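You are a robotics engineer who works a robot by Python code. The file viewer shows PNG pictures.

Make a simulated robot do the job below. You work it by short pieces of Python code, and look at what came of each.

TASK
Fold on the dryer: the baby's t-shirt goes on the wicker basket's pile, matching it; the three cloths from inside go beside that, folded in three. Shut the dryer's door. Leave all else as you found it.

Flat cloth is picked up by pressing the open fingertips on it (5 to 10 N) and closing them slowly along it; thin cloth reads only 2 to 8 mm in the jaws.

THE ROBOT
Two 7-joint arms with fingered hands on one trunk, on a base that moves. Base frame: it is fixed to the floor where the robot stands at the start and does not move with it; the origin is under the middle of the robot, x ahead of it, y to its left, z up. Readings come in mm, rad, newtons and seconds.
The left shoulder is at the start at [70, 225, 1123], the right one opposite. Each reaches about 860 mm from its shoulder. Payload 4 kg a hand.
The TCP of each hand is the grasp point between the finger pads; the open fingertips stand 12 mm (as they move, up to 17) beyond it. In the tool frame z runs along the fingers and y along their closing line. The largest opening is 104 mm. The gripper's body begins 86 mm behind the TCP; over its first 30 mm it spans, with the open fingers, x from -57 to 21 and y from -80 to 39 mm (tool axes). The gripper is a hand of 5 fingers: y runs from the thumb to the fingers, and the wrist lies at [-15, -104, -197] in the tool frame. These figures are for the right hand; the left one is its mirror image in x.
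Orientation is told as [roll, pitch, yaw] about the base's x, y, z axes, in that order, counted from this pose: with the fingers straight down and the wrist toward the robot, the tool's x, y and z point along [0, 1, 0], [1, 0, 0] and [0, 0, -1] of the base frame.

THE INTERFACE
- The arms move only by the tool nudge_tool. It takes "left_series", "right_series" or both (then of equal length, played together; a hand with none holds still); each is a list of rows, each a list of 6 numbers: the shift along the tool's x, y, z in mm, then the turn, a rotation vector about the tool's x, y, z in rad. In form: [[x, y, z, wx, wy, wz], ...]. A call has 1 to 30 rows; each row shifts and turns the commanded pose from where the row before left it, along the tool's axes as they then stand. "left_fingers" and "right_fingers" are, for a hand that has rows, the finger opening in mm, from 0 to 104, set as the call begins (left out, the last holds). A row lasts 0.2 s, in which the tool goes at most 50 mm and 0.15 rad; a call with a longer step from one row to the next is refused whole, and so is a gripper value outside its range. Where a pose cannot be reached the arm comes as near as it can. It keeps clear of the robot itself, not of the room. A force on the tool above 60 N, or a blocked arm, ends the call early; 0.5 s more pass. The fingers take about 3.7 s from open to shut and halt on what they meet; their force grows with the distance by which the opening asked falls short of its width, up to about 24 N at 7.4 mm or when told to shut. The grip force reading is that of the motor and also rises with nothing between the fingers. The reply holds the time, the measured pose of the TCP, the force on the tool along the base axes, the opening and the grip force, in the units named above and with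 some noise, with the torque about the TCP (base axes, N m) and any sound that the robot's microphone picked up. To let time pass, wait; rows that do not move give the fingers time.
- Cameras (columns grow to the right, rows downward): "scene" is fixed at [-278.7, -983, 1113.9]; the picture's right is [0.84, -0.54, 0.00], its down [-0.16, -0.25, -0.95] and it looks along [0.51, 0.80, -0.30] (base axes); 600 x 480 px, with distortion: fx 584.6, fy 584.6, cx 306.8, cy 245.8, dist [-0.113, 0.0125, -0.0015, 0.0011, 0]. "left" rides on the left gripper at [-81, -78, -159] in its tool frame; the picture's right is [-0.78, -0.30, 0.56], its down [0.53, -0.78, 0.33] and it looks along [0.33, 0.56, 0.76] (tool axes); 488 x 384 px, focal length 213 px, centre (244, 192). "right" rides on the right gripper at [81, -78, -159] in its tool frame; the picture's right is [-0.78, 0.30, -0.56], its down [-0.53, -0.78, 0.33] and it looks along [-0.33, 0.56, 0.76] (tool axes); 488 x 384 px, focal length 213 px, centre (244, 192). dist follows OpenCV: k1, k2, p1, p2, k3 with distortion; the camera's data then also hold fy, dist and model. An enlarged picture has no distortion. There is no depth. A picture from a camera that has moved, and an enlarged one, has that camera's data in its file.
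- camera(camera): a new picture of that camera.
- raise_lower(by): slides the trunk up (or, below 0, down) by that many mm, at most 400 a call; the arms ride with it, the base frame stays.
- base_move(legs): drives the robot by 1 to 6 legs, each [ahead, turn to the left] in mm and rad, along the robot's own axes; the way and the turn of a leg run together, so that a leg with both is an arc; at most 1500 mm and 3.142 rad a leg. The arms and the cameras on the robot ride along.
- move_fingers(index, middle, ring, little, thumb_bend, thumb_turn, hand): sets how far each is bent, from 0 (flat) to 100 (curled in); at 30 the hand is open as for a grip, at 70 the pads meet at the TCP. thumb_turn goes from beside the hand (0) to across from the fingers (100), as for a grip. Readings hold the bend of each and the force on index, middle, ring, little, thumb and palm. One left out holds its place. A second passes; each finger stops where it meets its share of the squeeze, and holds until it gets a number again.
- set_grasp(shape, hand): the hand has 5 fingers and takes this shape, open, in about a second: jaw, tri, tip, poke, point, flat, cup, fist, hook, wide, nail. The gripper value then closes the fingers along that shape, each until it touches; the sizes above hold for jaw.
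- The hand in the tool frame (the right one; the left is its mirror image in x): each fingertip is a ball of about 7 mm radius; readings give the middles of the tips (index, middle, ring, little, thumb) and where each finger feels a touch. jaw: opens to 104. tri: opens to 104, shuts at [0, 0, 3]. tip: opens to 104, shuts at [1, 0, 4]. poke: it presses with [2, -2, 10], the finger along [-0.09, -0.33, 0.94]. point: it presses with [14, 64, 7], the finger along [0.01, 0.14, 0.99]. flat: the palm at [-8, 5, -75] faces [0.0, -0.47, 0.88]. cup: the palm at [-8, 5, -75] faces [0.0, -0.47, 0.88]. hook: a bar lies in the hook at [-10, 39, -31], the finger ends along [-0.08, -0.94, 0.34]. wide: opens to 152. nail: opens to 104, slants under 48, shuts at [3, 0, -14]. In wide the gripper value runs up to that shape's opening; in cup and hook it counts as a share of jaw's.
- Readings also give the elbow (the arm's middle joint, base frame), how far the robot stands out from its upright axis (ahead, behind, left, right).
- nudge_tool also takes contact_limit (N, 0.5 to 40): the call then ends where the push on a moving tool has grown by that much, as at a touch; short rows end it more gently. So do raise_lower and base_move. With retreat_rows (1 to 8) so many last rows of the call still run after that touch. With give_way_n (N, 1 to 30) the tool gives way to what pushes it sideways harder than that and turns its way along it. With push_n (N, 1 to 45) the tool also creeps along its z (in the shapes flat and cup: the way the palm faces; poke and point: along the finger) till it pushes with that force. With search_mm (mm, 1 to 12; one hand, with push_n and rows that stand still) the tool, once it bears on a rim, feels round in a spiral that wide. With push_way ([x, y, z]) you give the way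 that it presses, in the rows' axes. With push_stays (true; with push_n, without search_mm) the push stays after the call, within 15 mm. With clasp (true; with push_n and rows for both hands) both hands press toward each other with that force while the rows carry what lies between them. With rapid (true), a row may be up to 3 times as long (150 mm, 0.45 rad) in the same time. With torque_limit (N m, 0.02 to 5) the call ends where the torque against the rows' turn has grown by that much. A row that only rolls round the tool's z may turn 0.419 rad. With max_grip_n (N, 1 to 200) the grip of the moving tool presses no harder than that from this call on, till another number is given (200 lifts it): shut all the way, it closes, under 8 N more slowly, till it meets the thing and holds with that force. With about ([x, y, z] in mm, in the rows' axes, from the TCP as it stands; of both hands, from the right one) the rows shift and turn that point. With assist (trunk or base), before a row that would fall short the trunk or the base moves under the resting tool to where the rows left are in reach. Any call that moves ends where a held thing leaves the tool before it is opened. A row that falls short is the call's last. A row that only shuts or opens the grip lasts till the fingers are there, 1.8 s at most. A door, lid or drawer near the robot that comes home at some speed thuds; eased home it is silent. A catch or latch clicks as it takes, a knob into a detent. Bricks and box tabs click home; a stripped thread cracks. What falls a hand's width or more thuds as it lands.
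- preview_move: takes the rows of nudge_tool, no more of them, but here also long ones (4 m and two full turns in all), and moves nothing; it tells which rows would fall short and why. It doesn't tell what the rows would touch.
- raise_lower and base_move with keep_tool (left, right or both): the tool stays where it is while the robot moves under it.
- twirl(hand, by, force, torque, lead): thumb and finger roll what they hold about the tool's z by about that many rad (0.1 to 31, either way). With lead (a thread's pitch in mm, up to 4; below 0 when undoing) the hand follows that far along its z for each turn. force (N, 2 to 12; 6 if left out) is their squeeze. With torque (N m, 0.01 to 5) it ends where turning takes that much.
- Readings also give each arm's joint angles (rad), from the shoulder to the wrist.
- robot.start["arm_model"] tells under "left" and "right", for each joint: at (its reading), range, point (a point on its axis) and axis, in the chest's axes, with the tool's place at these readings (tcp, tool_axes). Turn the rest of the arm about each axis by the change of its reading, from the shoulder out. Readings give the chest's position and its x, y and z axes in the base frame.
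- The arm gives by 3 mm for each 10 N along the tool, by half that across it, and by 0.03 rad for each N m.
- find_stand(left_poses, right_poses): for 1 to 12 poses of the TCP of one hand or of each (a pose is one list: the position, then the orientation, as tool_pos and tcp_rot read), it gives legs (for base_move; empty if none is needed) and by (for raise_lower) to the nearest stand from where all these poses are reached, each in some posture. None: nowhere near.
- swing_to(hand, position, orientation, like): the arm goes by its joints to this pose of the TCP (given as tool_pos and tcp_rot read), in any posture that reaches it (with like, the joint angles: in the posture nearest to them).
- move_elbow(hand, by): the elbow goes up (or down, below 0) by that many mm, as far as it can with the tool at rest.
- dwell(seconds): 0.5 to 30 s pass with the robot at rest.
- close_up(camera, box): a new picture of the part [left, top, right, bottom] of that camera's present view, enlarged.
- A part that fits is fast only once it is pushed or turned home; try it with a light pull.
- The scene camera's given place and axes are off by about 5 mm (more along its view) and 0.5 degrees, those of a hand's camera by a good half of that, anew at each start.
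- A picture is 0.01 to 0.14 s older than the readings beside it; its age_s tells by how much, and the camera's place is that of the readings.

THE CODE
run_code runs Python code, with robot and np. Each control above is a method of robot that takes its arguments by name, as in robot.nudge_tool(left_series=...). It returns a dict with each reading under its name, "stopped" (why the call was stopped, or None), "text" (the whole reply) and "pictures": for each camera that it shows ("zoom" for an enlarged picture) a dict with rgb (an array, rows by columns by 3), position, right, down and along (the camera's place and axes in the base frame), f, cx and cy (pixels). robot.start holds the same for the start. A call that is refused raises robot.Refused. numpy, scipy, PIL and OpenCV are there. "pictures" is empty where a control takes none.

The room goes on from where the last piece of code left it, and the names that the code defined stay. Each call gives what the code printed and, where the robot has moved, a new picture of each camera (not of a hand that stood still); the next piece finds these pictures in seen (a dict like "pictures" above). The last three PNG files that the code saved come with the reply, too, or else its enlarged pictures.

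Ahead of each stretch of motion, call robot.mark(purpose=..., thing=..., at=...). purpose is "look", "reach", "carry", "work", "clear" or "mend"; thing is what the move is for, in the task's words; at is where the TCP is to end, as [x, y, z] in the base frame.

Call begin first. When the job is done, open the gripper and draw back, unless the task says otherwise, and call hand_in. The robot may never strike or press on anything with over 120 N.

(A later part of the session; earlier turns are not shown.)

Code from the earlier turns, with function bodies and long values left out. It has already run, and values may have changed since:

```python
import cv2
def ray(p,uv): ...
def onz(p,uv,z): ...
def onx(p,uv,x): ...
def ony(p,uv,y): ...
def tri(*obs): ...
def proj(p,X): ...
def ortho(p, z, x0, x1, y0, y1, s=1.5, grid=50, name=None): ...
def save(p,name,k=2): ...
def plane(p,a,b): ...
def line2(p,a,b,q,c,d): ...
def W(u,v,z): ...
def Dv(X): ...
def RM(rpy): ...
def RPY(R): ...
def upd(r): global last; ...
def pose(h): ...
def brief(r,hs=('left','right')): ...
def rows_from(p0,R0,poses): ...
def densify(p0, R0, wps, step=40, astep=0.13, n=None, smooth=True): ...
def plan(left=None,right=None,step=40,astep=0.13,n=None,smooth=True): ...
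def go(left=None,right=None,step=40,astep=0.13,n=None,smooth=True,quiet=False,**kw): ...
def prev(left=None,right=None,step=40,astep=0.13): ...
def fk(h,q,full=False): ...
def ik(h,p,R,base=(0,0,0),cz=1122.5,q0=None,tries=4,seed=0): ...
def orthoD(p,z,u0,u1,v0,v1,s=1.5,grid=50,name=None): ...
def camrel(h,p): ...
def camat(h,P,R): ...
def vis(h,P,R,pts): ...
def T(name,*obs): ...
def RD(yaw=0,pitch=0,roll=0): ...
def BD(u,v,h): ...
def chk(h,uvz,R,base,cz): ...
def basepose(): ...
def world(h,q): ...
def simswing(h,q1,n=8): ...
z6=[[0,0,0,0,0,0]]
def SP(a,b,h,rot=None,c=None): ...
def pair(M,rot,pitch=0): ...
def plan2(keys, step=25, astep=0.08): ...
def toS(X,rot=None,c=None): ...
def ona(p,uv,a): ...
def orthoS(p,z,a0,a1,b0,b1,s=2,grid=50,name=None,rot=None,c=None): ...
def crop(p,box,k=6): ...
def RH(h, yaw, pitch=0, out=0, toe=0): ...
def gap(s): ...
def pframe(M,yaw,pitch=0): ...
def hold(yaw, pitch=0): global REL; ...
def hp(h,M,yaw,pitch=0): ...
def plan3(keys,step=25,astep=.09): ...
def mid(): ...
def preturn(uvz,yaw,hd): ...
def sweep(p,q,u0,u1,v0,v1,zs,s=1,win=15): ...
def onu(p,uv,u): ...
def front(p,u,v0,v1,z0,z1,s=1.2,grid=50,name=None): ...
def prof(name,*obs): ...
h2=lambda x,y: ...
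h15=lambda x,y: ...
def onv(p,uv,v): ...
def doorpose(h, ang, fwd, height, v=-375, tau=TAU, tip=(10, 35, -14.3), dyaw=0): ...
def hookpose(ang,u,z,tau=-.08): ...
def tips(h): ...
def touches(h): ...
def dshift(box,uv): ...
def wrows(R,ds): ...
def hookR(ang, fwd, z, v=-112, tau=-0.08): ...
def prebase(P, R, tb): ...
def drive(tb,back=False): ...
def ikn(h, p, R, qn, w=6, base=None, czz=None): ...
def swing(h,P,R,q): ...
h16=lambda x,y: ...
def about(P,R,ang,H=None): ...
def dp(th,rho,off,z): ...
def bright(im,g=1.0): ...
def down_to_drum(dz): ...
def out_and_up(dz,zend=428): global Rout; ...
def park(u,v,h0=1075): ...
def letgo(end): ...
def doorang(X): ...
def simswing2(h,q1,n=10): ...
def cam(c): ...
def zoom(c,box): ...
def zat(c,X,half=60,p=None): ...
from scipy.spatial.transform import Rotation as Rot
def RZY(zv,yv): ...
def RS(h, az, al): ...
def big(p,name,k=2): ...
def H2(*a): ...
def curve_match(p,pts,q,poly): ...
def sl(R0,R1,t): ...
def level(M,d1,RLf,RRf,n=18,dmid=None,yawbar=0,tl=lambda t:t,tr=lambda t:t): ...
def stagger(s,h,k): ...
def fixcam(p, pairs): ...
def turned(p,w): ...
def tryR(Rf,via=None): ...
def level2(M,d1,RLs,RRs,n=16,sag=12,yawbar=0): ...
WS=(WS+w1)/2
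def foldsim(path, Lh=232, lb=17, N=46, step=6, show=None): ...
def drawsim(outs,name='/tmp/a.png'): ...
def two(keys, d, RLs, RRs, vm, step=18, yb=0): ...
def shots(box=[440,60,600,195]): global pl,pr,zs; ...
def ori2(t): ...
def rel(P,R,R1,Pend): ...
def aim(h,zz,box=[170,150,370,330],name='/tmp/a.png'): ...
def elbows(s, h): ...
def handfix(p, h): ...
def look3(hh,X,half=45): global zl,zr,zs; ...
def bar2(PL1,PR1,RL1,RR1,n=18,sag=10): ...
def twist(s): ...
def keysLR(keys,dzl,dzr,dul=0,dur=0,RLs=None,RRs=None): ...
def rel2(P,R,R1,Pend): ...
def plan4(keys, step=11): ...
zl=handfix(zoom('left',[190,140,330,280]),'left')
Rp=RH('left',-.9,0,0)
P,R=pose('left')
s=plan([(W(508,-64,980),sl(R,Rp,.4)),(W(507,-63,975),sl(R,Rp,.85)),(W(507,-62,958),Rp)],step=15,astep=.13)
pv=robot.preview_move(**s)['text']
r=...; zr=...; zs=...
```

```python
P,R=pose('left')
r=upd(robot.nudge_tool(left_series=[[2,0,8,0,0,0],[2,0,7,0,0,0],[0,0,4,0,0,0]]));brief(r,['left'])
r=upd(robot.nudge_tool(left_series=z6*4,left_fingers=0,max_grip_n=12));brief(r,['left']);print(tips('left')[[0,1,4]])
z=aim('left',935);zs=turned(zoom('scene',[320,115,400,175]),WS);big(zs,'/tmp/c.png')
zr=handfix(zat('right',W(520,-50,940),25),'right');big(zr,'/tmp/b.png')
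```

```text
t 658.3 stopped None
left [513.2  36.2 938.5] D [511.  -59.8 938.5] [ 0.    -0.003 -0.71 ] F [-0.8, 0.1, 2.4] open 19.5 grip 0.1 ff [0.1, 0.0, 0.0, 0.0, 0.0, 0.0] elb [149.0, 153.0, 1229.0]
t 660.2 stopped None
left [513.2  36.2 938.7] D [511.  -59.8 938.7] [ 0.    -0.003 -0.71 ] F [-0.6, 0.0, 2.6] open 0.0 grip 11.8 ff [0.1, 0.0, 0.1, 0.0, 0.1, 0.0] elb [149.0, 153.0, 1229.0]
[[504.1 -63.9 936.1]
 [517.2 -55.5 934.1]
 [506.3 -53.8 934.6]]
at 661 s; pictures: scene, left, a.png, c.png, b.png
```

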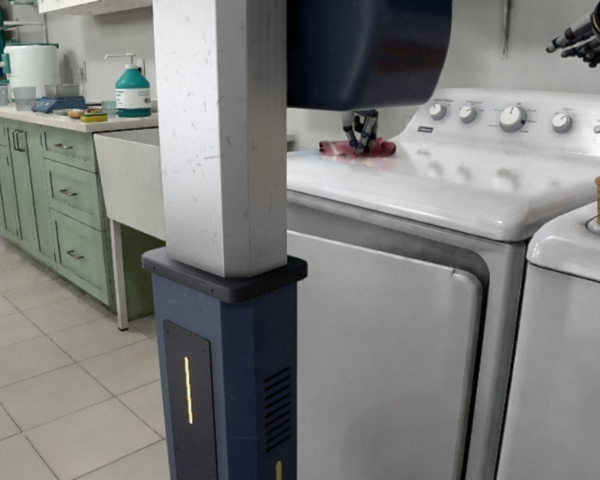

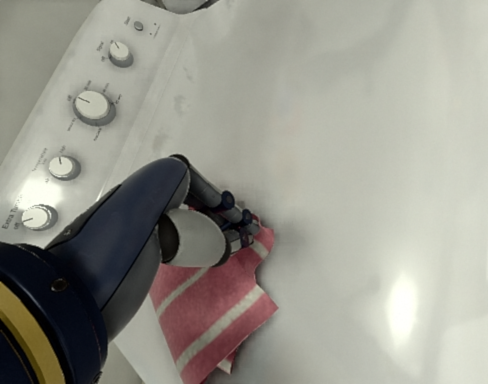

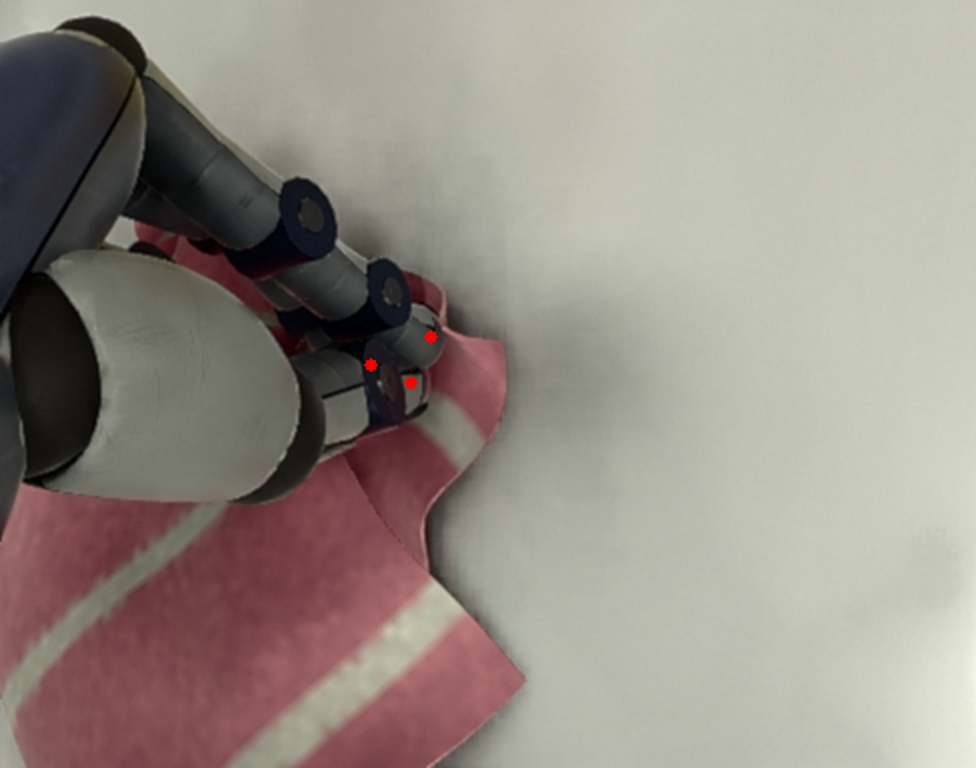

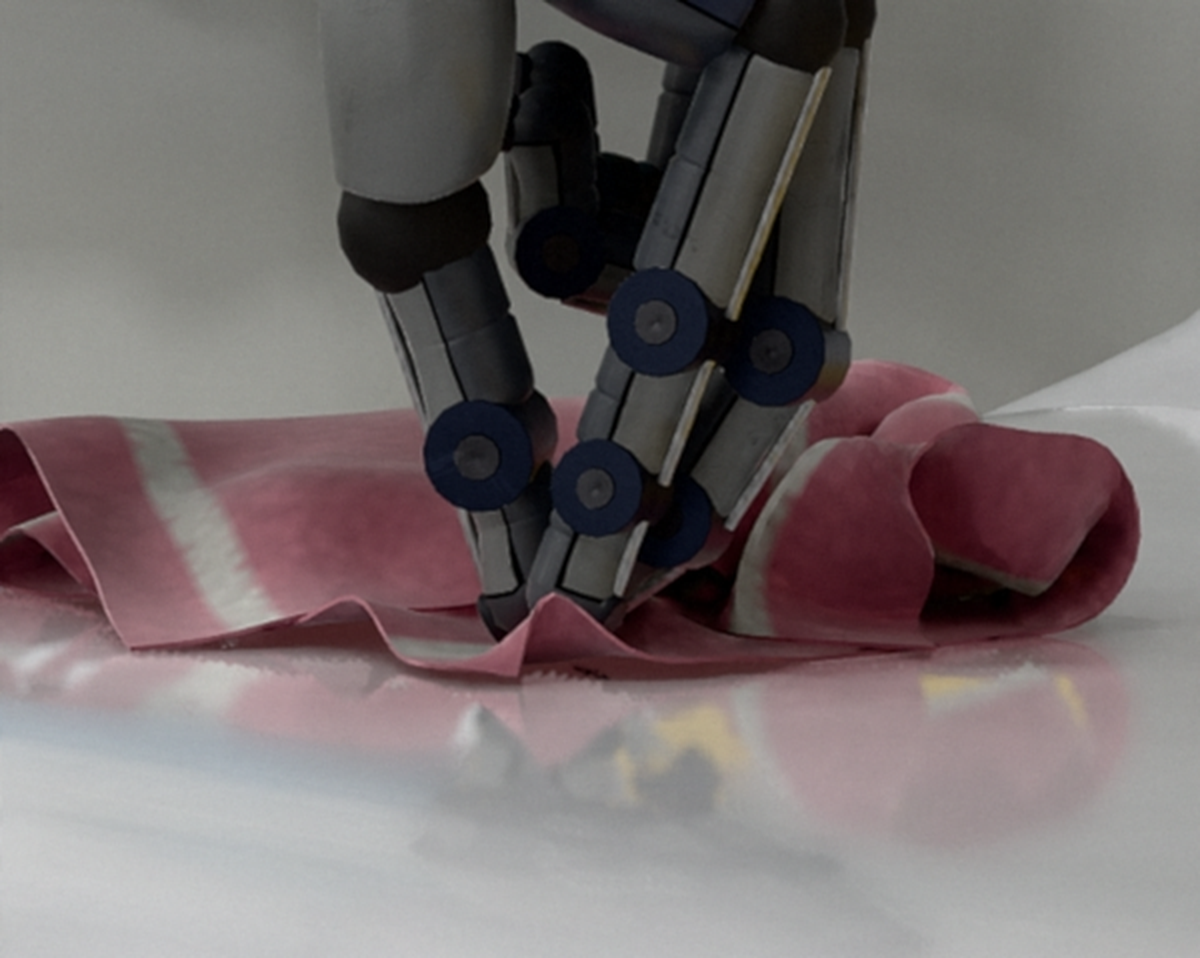

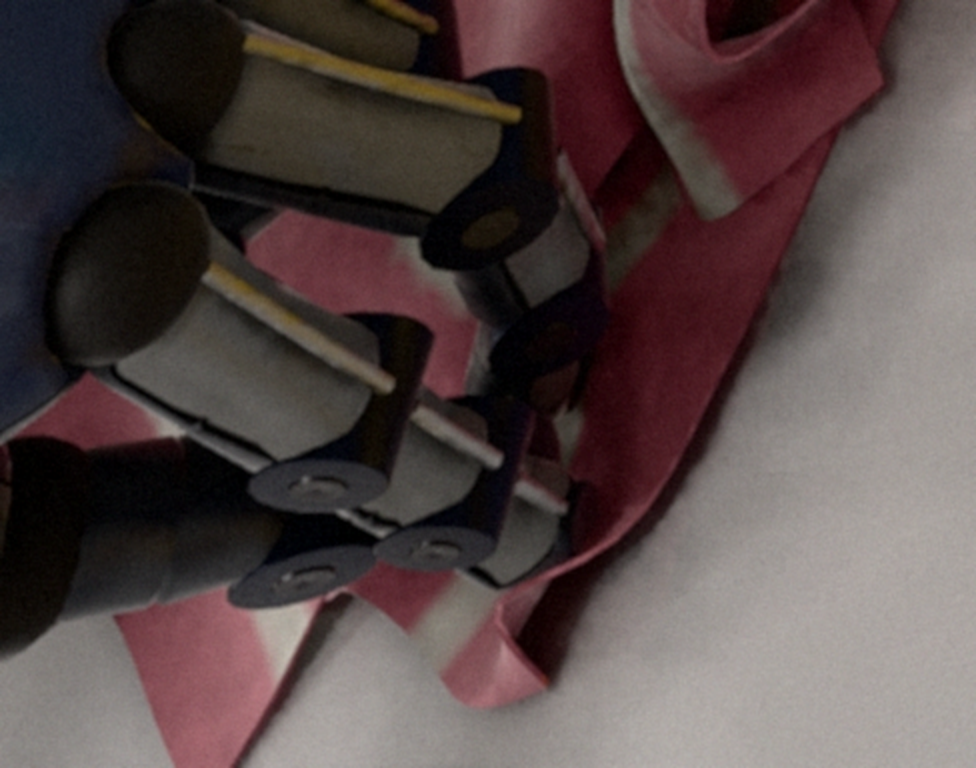

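```python
P,R=pose('left')
r=upd(robot.nudge_tool(left_series=wrows(R,[W(0,0,8),W(0,0,14)])));brief(r,['left'])
zl=handfix(zoom('left',[190,170,330,320]),'left');big(zl,'/tmp/a.png');zs=turned(zoom('scene',[320,115,400,175]),WS);big(zs,'/tmp/c.png')
zr=handfix(zat('right',W(510,-50,940),28),'right');big(zr,'/tmp/b.png')
```

```text
t 664.1 stopped None
left [512.5  35.8 960.7] D [510.2 -60.1 960.7] [ 0.    -0.003 -0.71 ] F [1.2, 2.4, 0.1] open 0.0 grip 2.9 ff [0.1, 0.0, 0.0, 0.0, 0.0, 0.0] elb [144.0, 155.0, 1236.0]
at 664 s; pictures: scene, left, a.png, c.png, b.png
```

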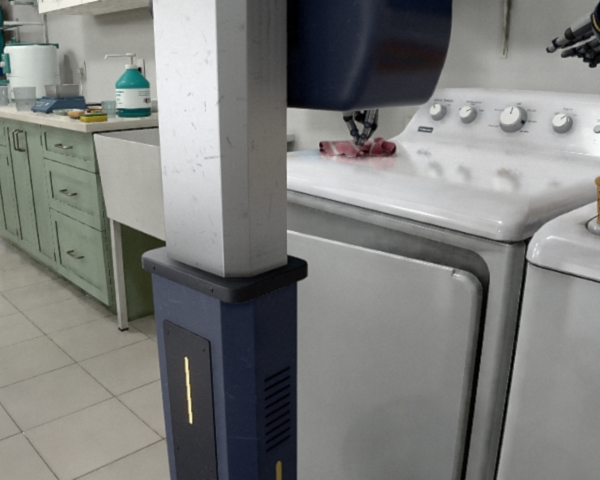

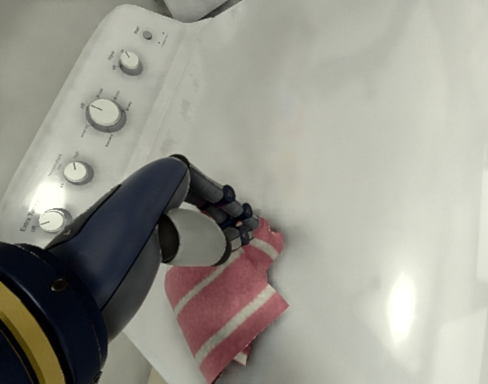

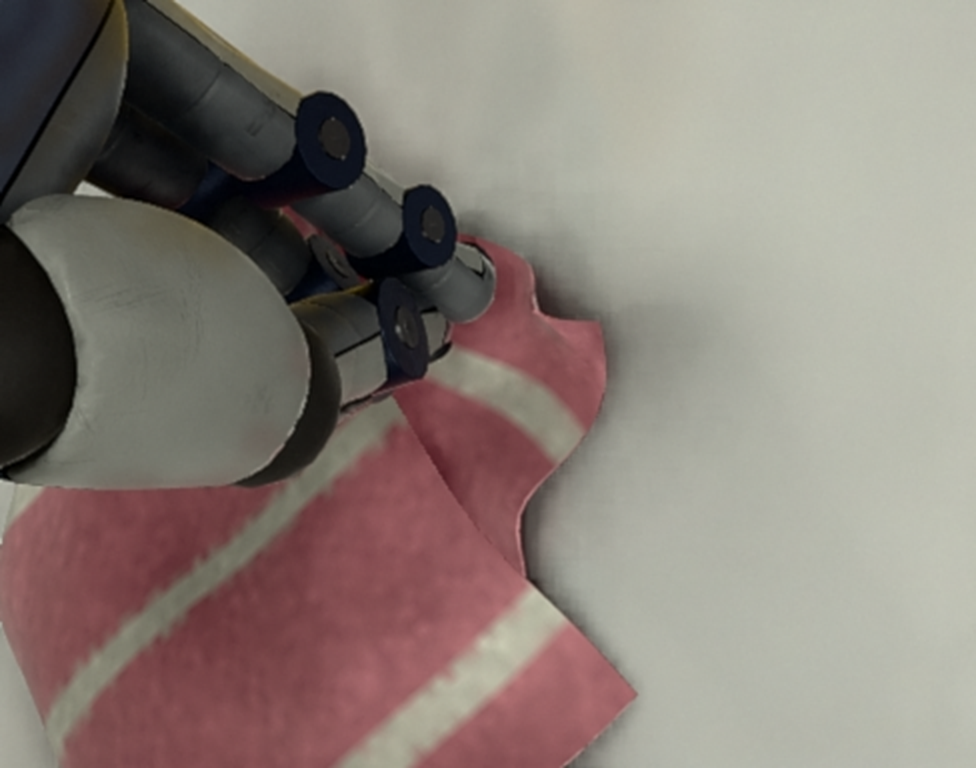

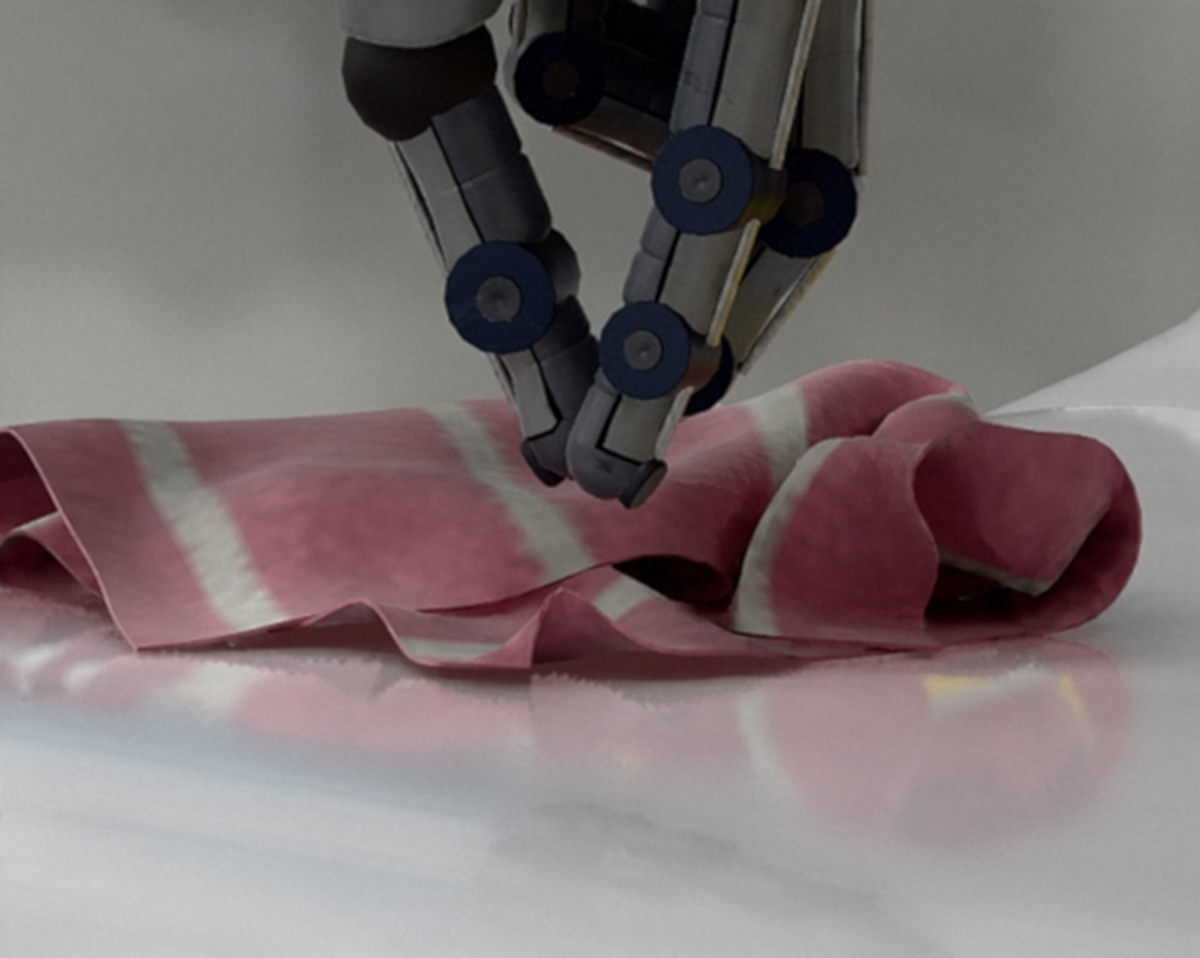

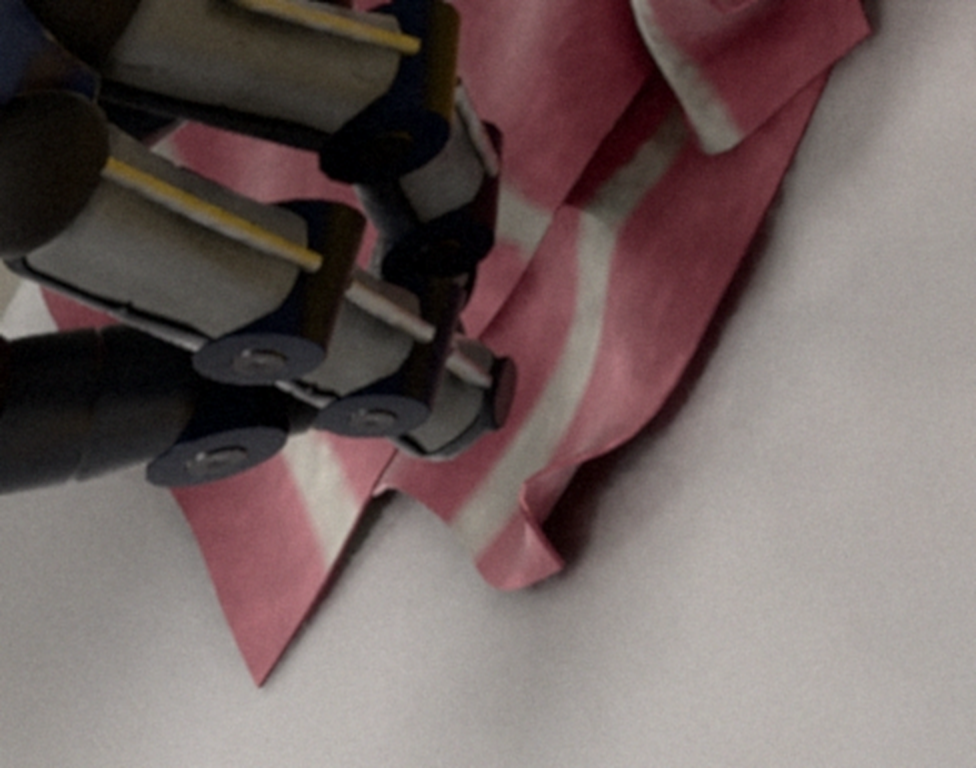

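```python
tb=T('Bt tip',(zl,H2(599,322)),(zs,H2(531,667)),(zr,H2(564,569)))
T('peak',(zl,H2(536,310)),(zs,H2(560,589)),(zr,H2(527,482)))
T('stripe end',(zl,H2(572,445)),(zs,H2(408,650)),(zr,H2(462,542)))
T('2nd peak',(zl,H2(520,515)),(zs,H2(358,600)),(zr,H2(385,487)))
T('T tip',(zl,H2(638,694)),(zs,H2(137,650)),(zr,H2(259,687)))
T('T s2 end',(zl,H2(398,408)),(zs,H2(570,575)),(zr,H2(542,235)))
T('E stripe',(zs,H2(755,633)),(zr,H2(722,150)))
orthoD(zr,930,450,570,-110,10,6,20,'/tmp/a.png')
```

```text
Bt tip D [490.5 -71.1 930.6] [2.7, 2.9, 1.4]
peak D [498.7 -69.5 940.9] [2.6, 2.7, 1.0]
stripe end D [490.5 -47.7 931.1] [2.2, 2.2, 0.8]
2nd peak D [494.7 -33.6 936.9] [2.2, 2.0, 0.4]
T tip D [470.  -12.4 929.6] [2.0, 1.8, 1.0]
T s2 end D [526.7 -46.1 937.7] [3.4, 3.3, 0.9]
E stripe D [540.4 -74.5 932.6] [0.4, 0.4]
at 664 s; pictures: a.png
```

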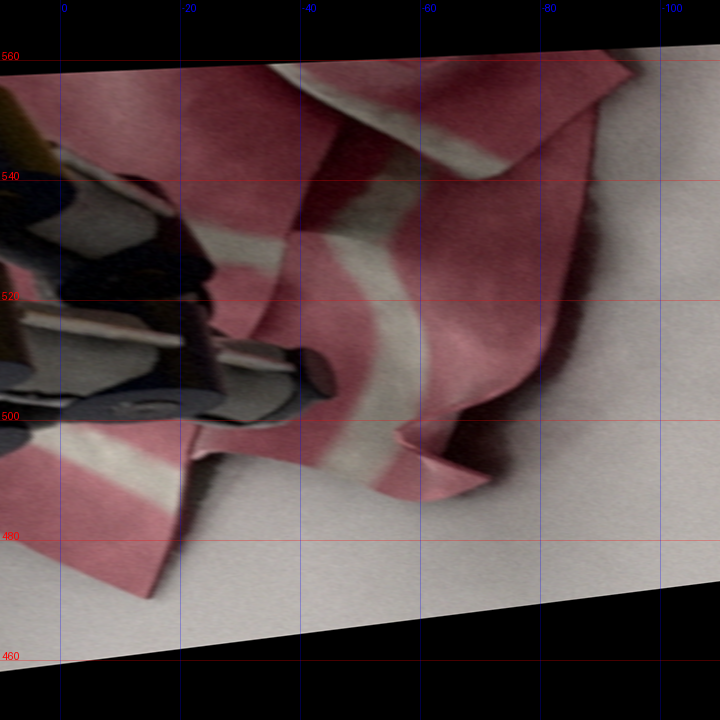

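```python
Rp=RH('left',-.2,0,0);P,R=pose('left')
s=plan([(W(510,-65,966),sl(R,Rp,.6)),(W(509.5,-67.5,956),Rp)],step=15,astep=.11)
pv=robot.preview_move(**s)['text'];print(pv[:30],len(s['left_series']))
if pv.startswith('every'):
    r=upd(robot.nudge_tool(**s,left_fingers=26));brief(r,['left']);print(tips('left')[[0,1,4]])
    z=aim('left',928);zs=turned(zoom('scene',[320,115,400,175]),WS);big(zs,'/tmp/c.png')
    zr=handfix(zat('right',W(510,-55,940),28),'right');im=zr['rgb'].copy()
    for t in tips('left')[[0,1,4]]:
        for zz,c in((t[2],(0,255,0)),(928,(255,0,0))):
            x,y=np.array(proj(zr,W(t[0],t[1],zz))).ravel(); cv2.circle(im,(int(x),int(y)),3,c,-1)
    big({'rgb':im},'/tmp/b.png')
```

```text
every row is in reach
left fin 7
t 666.2 stopped None
left [513.5  28.7 956.4] D [509.9 -67.3 956.4] [ 0.005 -0.005 -0.016] F [-0.5, 0.3, 2.8] open 25.2 grip 0.0 ff [0.0, 0.0, 0.0, 0.0, 0.1, 0.0] elb [133.0, 157.0, 1243.0]
[[527.3 -80.1 952.3]
 [532.3 -63.3 952.2]
 [489.6 -63.5 953.8]]
at 666 s; pictures: scene, left, a.png, c.png, b.png
```

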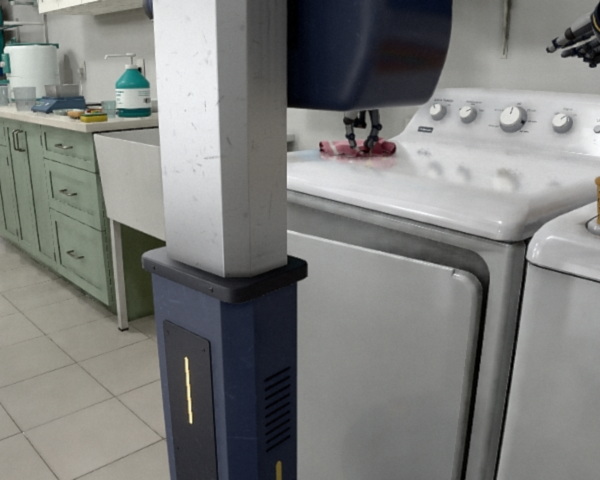

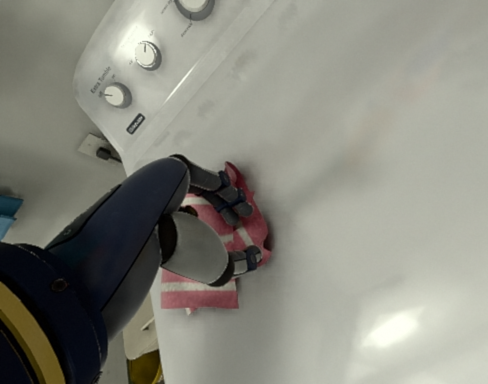

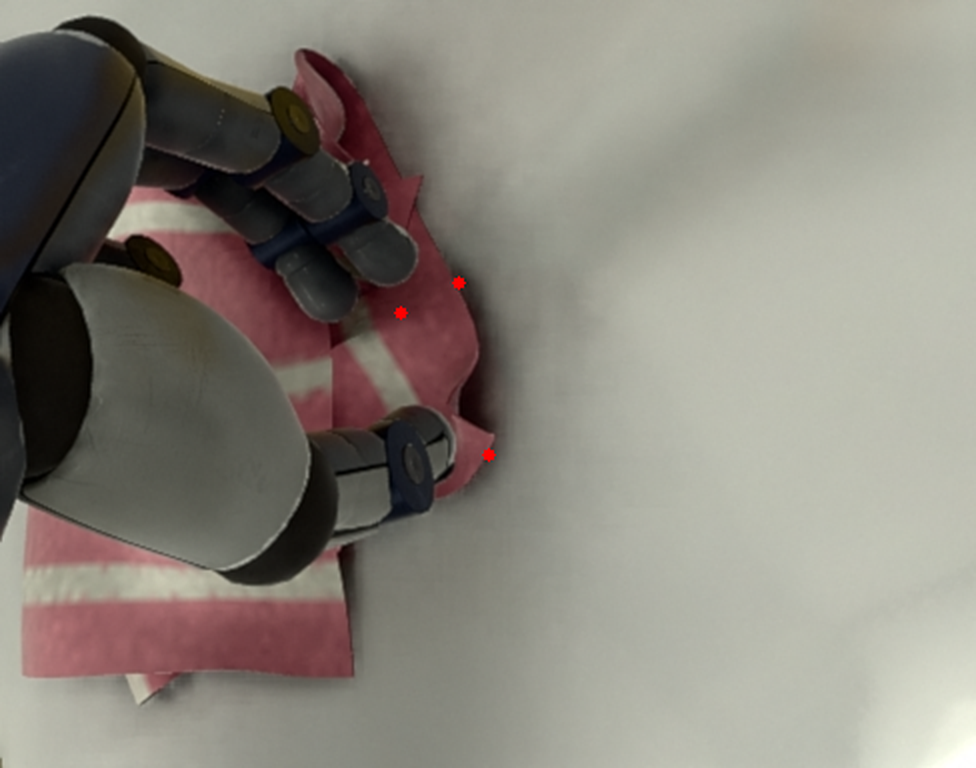

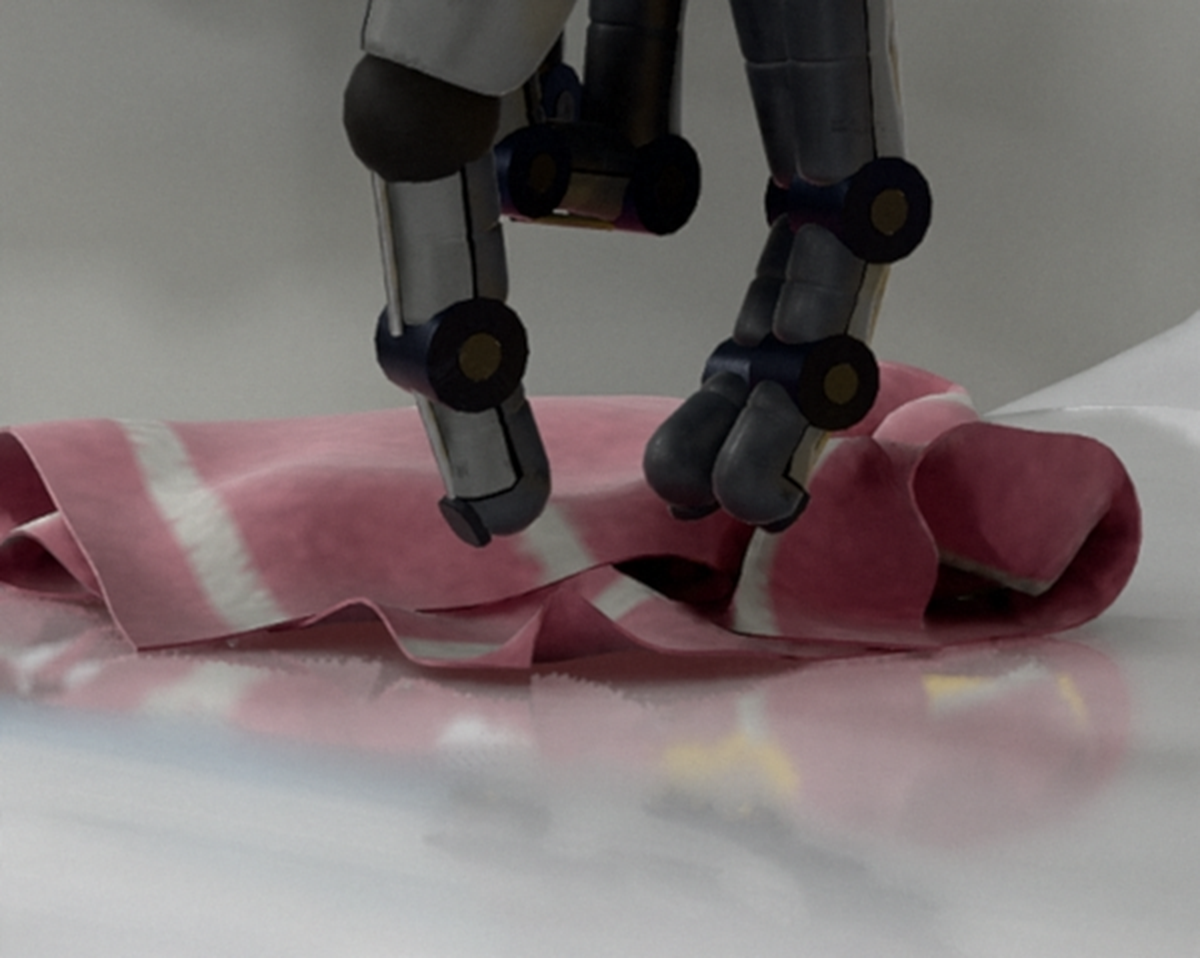

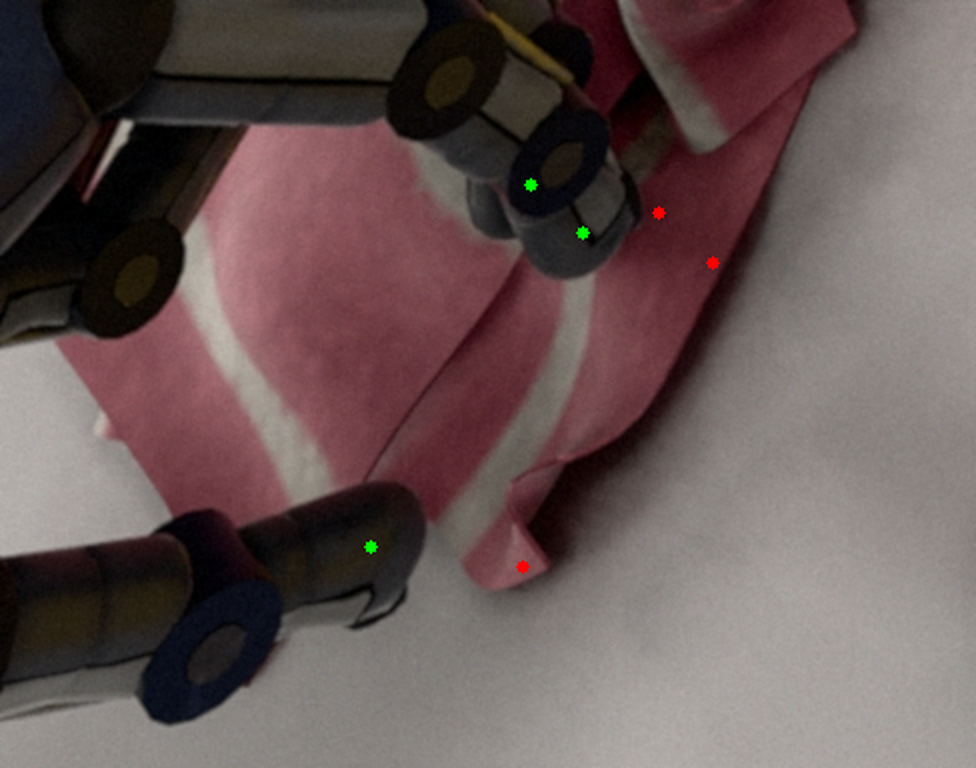

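```python
P,R=pose('left')
r=upd(robot.nudge_tool(left_series=wrows(R,[W(1.5,4,-9)])))
r=upd(robot.nudge_tool(left_series=[[0,0,2,0,0,0]]*3+z6*5,push_n=8));brief(r,['left'])
zr=handfix(zat('right',W(510,-55,940),28),'right');big(zr,'/tmp/b.png');z=aim('left',928);zs=turned(zoom('scene',[320,115,400,175]),WS);big(zs,'/tmp/c.png')
```

```text
t 668.9 stopped None
left [514.4  32.8 936.5] D [511.5 -63.4 936.5] [ 0.005 -0.007 -0.017] F [-2.3, -0.8, 6.4] open 25.3 grip 0.0 ff [0.0, 0.1, 0.1, 0.0, 0.1, 0.0] elb [136.0, 156.0, 1236.0]
at 669 s; pictures: scene, left, b.png, a.png, c.png
```

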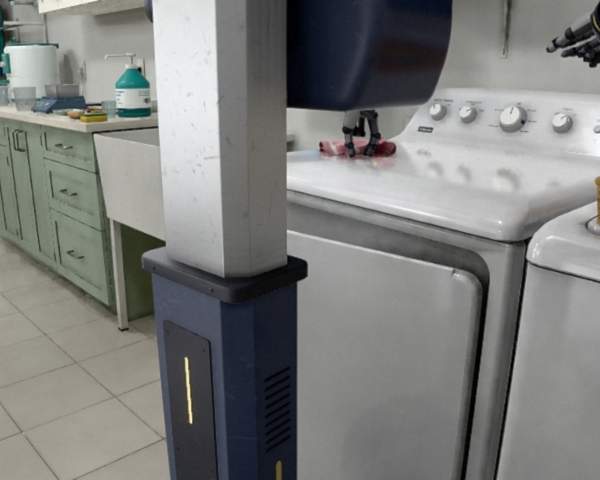

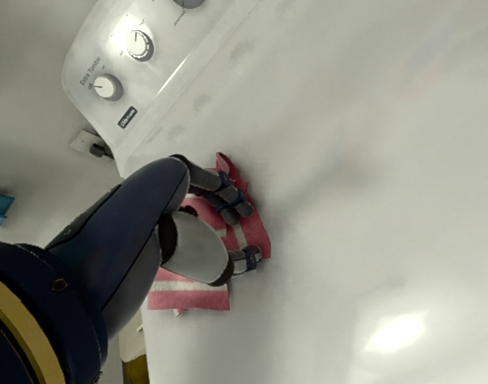

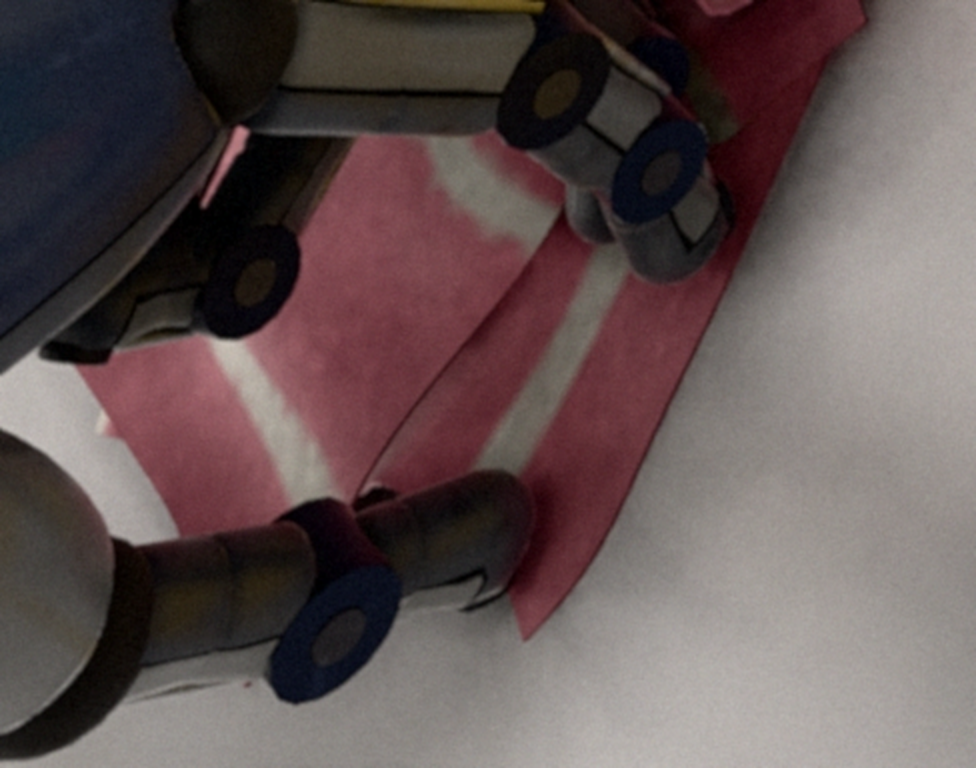

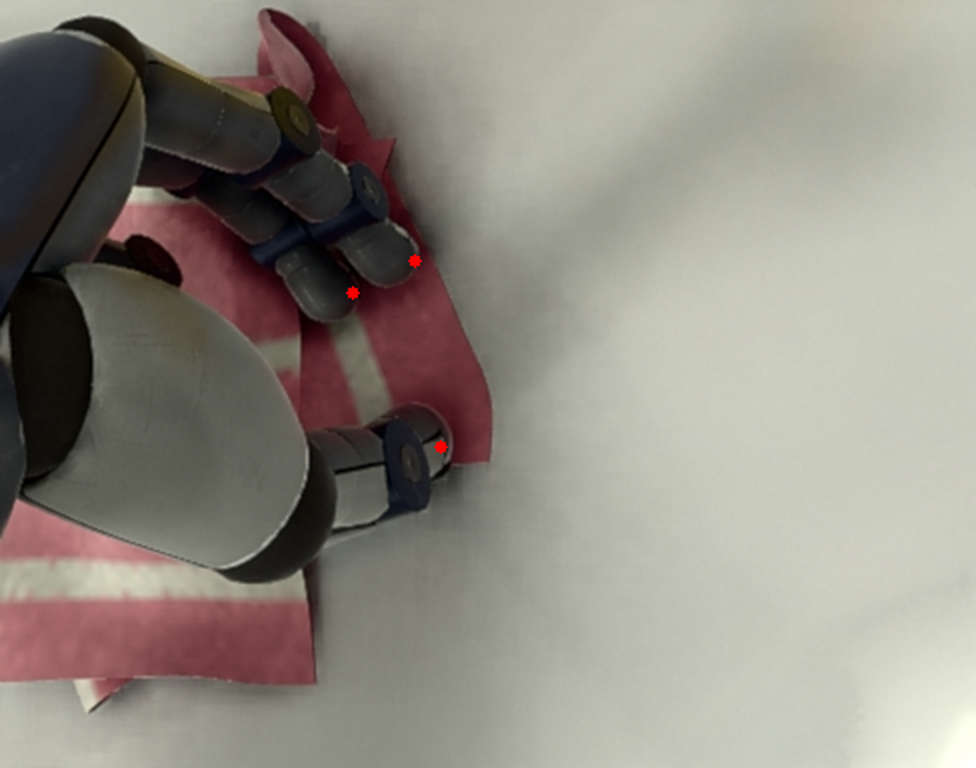

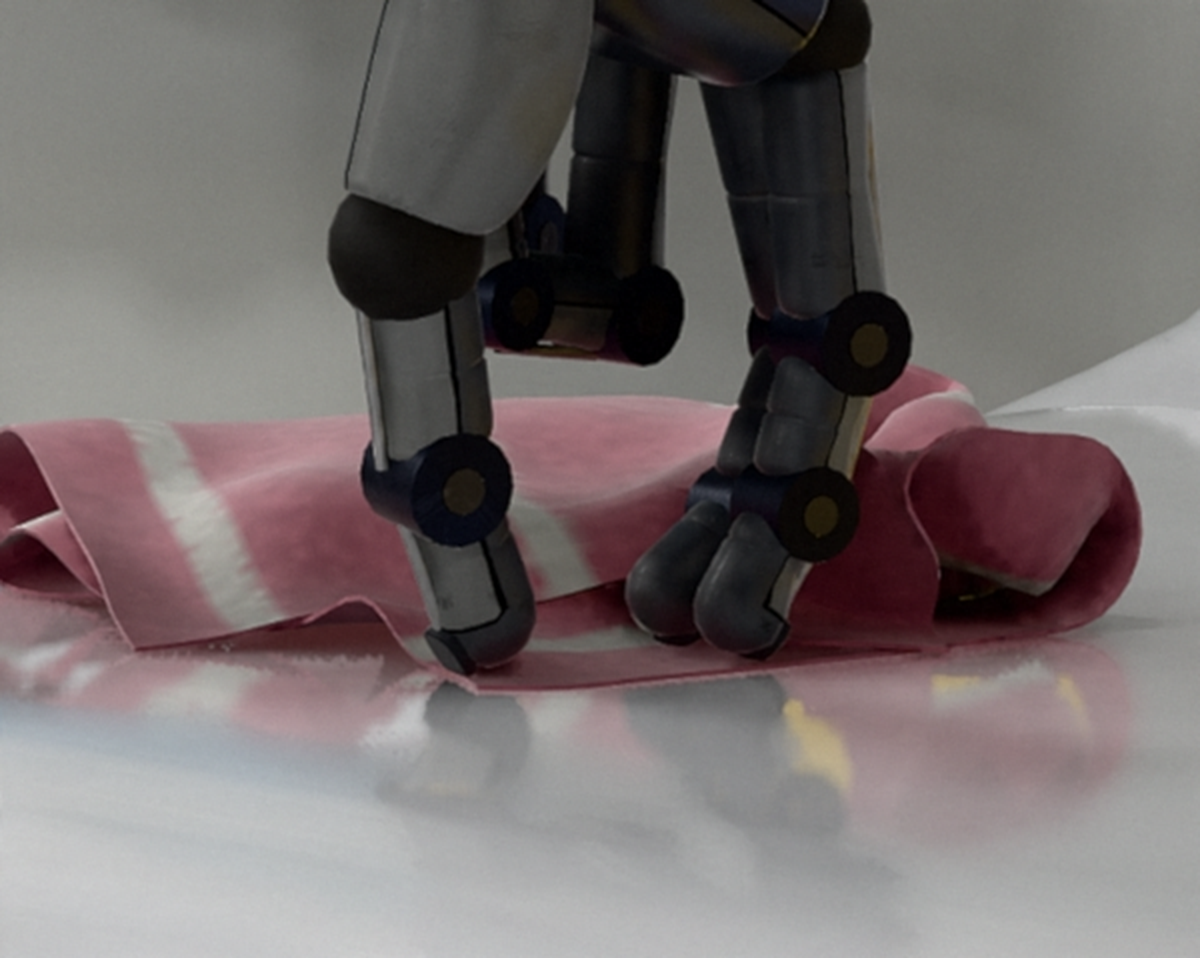

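```python
r=upd(robot.nudge_tool(left_series=z6*7,push_n=9,left_fingers=0,max_grip_n=14));brief(r,['left']);print(tips('left')[[0,1,4]])
zr=handfix(zat('right',W(510,-55,940),28),'right');big(zr,'/tmp/b.png');z=aim('left',928);zs=turned(zoom('scene',[320,115,400,175]),WS);big(zs,'/tmp/c.png')
```

```text
t 671.9 stopped None
left [514.8  32.2 936.6] D [511.8 -64.1 936.6] [ 0.005 -0.007 -0.017] F [-2.4, -0.7, 8.8] open 0.0 grip 13.8 ff [0.0, 0.0, 0.0, 0.0, 0.0, 0.0] elb [137.0, 156.0, 1235.0]
[[512.1 -73.6 932.5]
 [514.2 -51.1 932.1]
 [503.6 -61.8 933.8]]
at 672 s; pictures: scene, left, b.png, a.png, c.png
```

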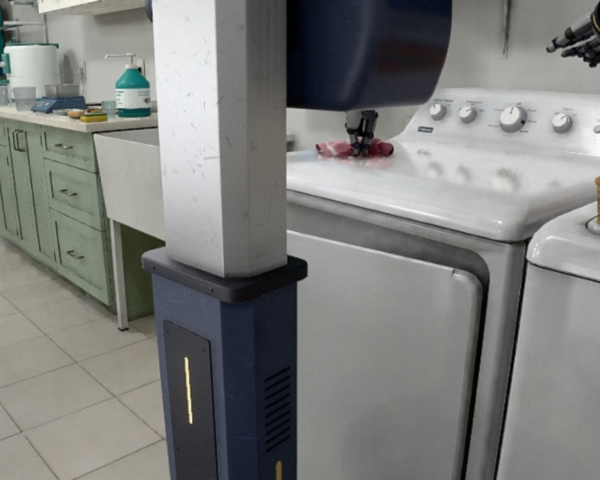

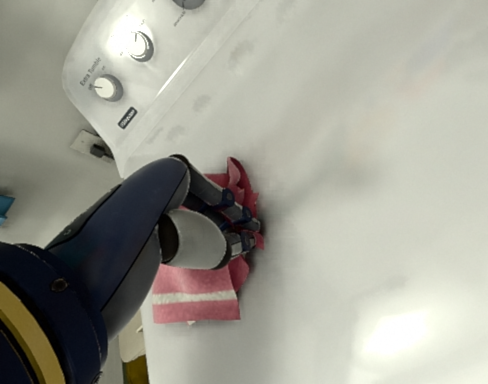

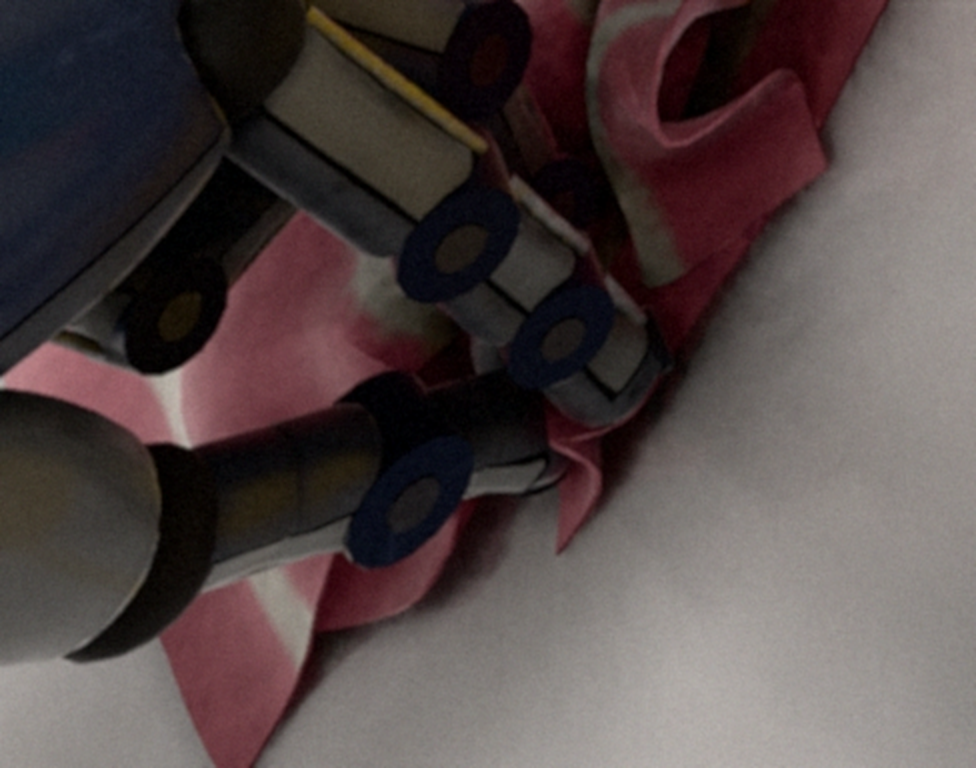

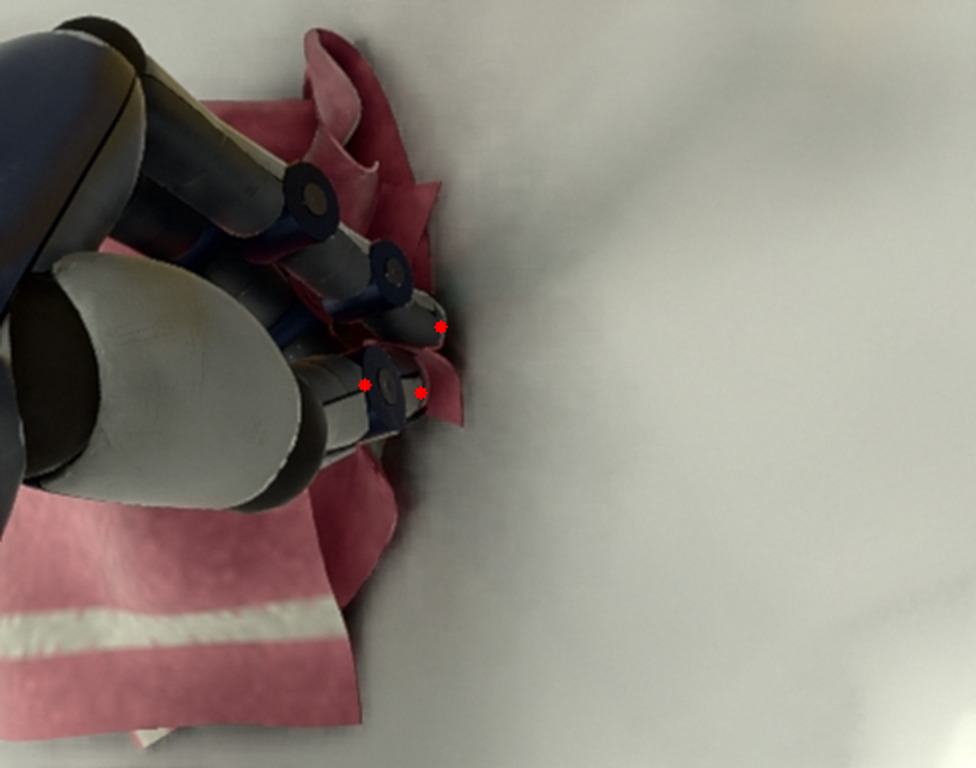

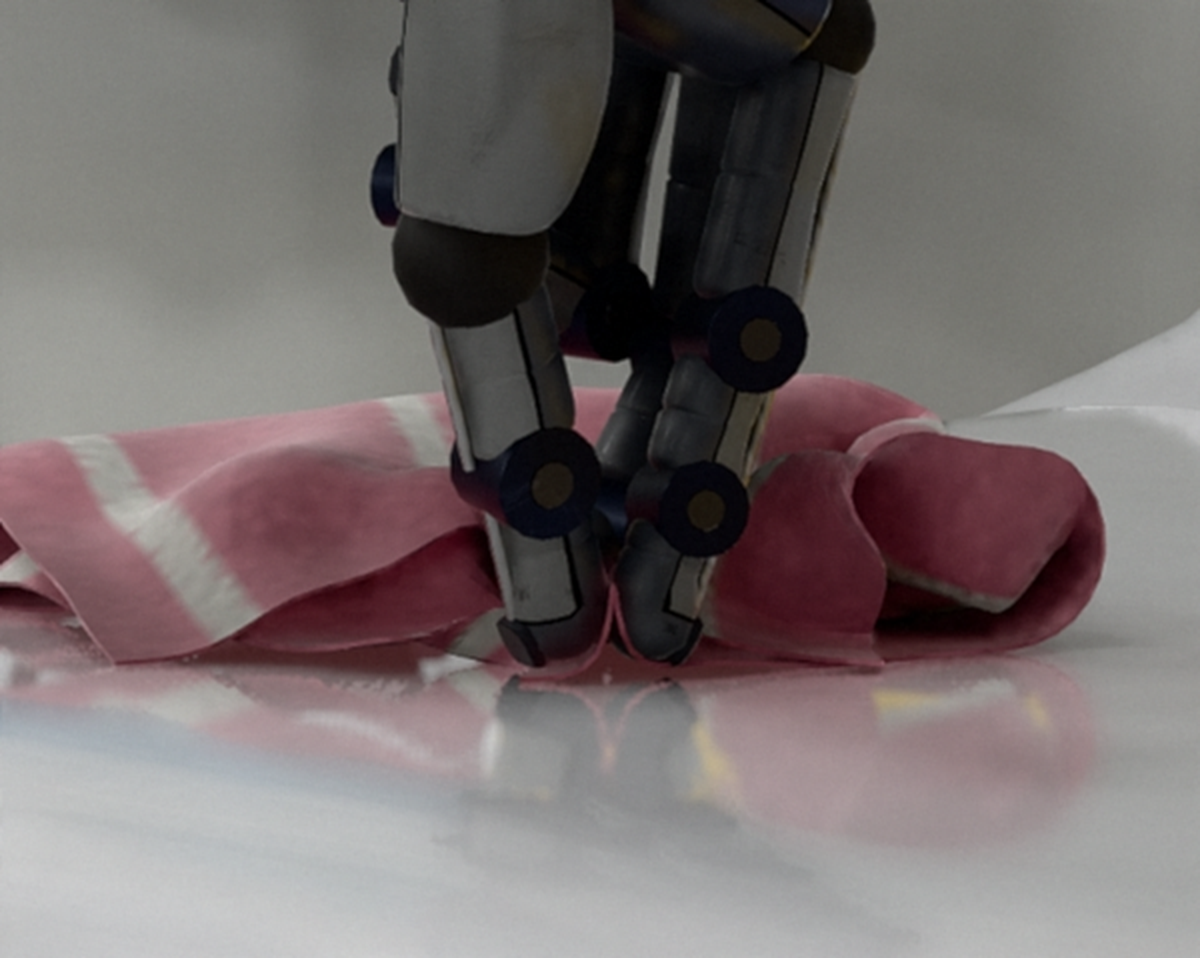

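```python
def RT(yaw,daz,tilt):
    ax=W(-np.sin(daz),np.cos(daz),0);return Rot.from_rotvec(ax*tilt).as_matrix()@RH('left',yaw,0,0)
print(np.abs(RT(2.0,2.0,.9)-RH('left',2.0,.9,0)).max())
P,R=pose('left');Rh=RT(1.0,1.9,.7);PLt=W(600,-290,1290)
s=plan([(W(513,-67,965),R),(W(530,-110,1060),sl(R,Rh,.2)),(W(570,-210,1200),sl(R,Rh,.6)),(PLt,Rh)],step=26,astep=.09)
s2=dict(s);s2['right_series']=z6*len(s['left_series'])
pv=robot.preview_move(**s)['text'];print(pv[:30],len(s['left_series']),gap(s2).min());elbows(s,'left')
if pv.startswith('every'):
    robot.mark(purpose='carry',thing='pink cloth',at=list(PLt))
    r=upd(robot.nudge_tool(left_series=s['left_series'][:5]));brief(r,['left'])
    zr=handfix(zat('right',W(530,-70,990),70),'right');big(zr,'/tmp/b.png');pl=cam('left');big(pl,'/tmp/a.png');zs=turned(zoom('scene',[300,80,420,180]),WS);big(zs,'/tmp/c.png')
```

```text
2.1538249835496713e-16
every row is in reach
left fin 19 178.0
left margin 0.51 err 0.0 lowest elbow 1242 end q [ 1.98  0.53 -1.48  1.52  1.52 -1.5   2.09] [ 303.   -7. 1375.]
t 673.5 stopped None
left [ 538.5   -5.2 1046.3] D [ 528.1 -105.2 1046.3] [-0.122  0.024  0.19 ] F [-0.7, 2.9, 1.1] open 0.0 grip 14.1 ff [0.0, 0.0, 0.0, 0.1, 0.1, 0.0] elb [156.0, 153.0, 1265.0]
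at 674 s; pictures: scene, left, b.png, a.png, c.png
```

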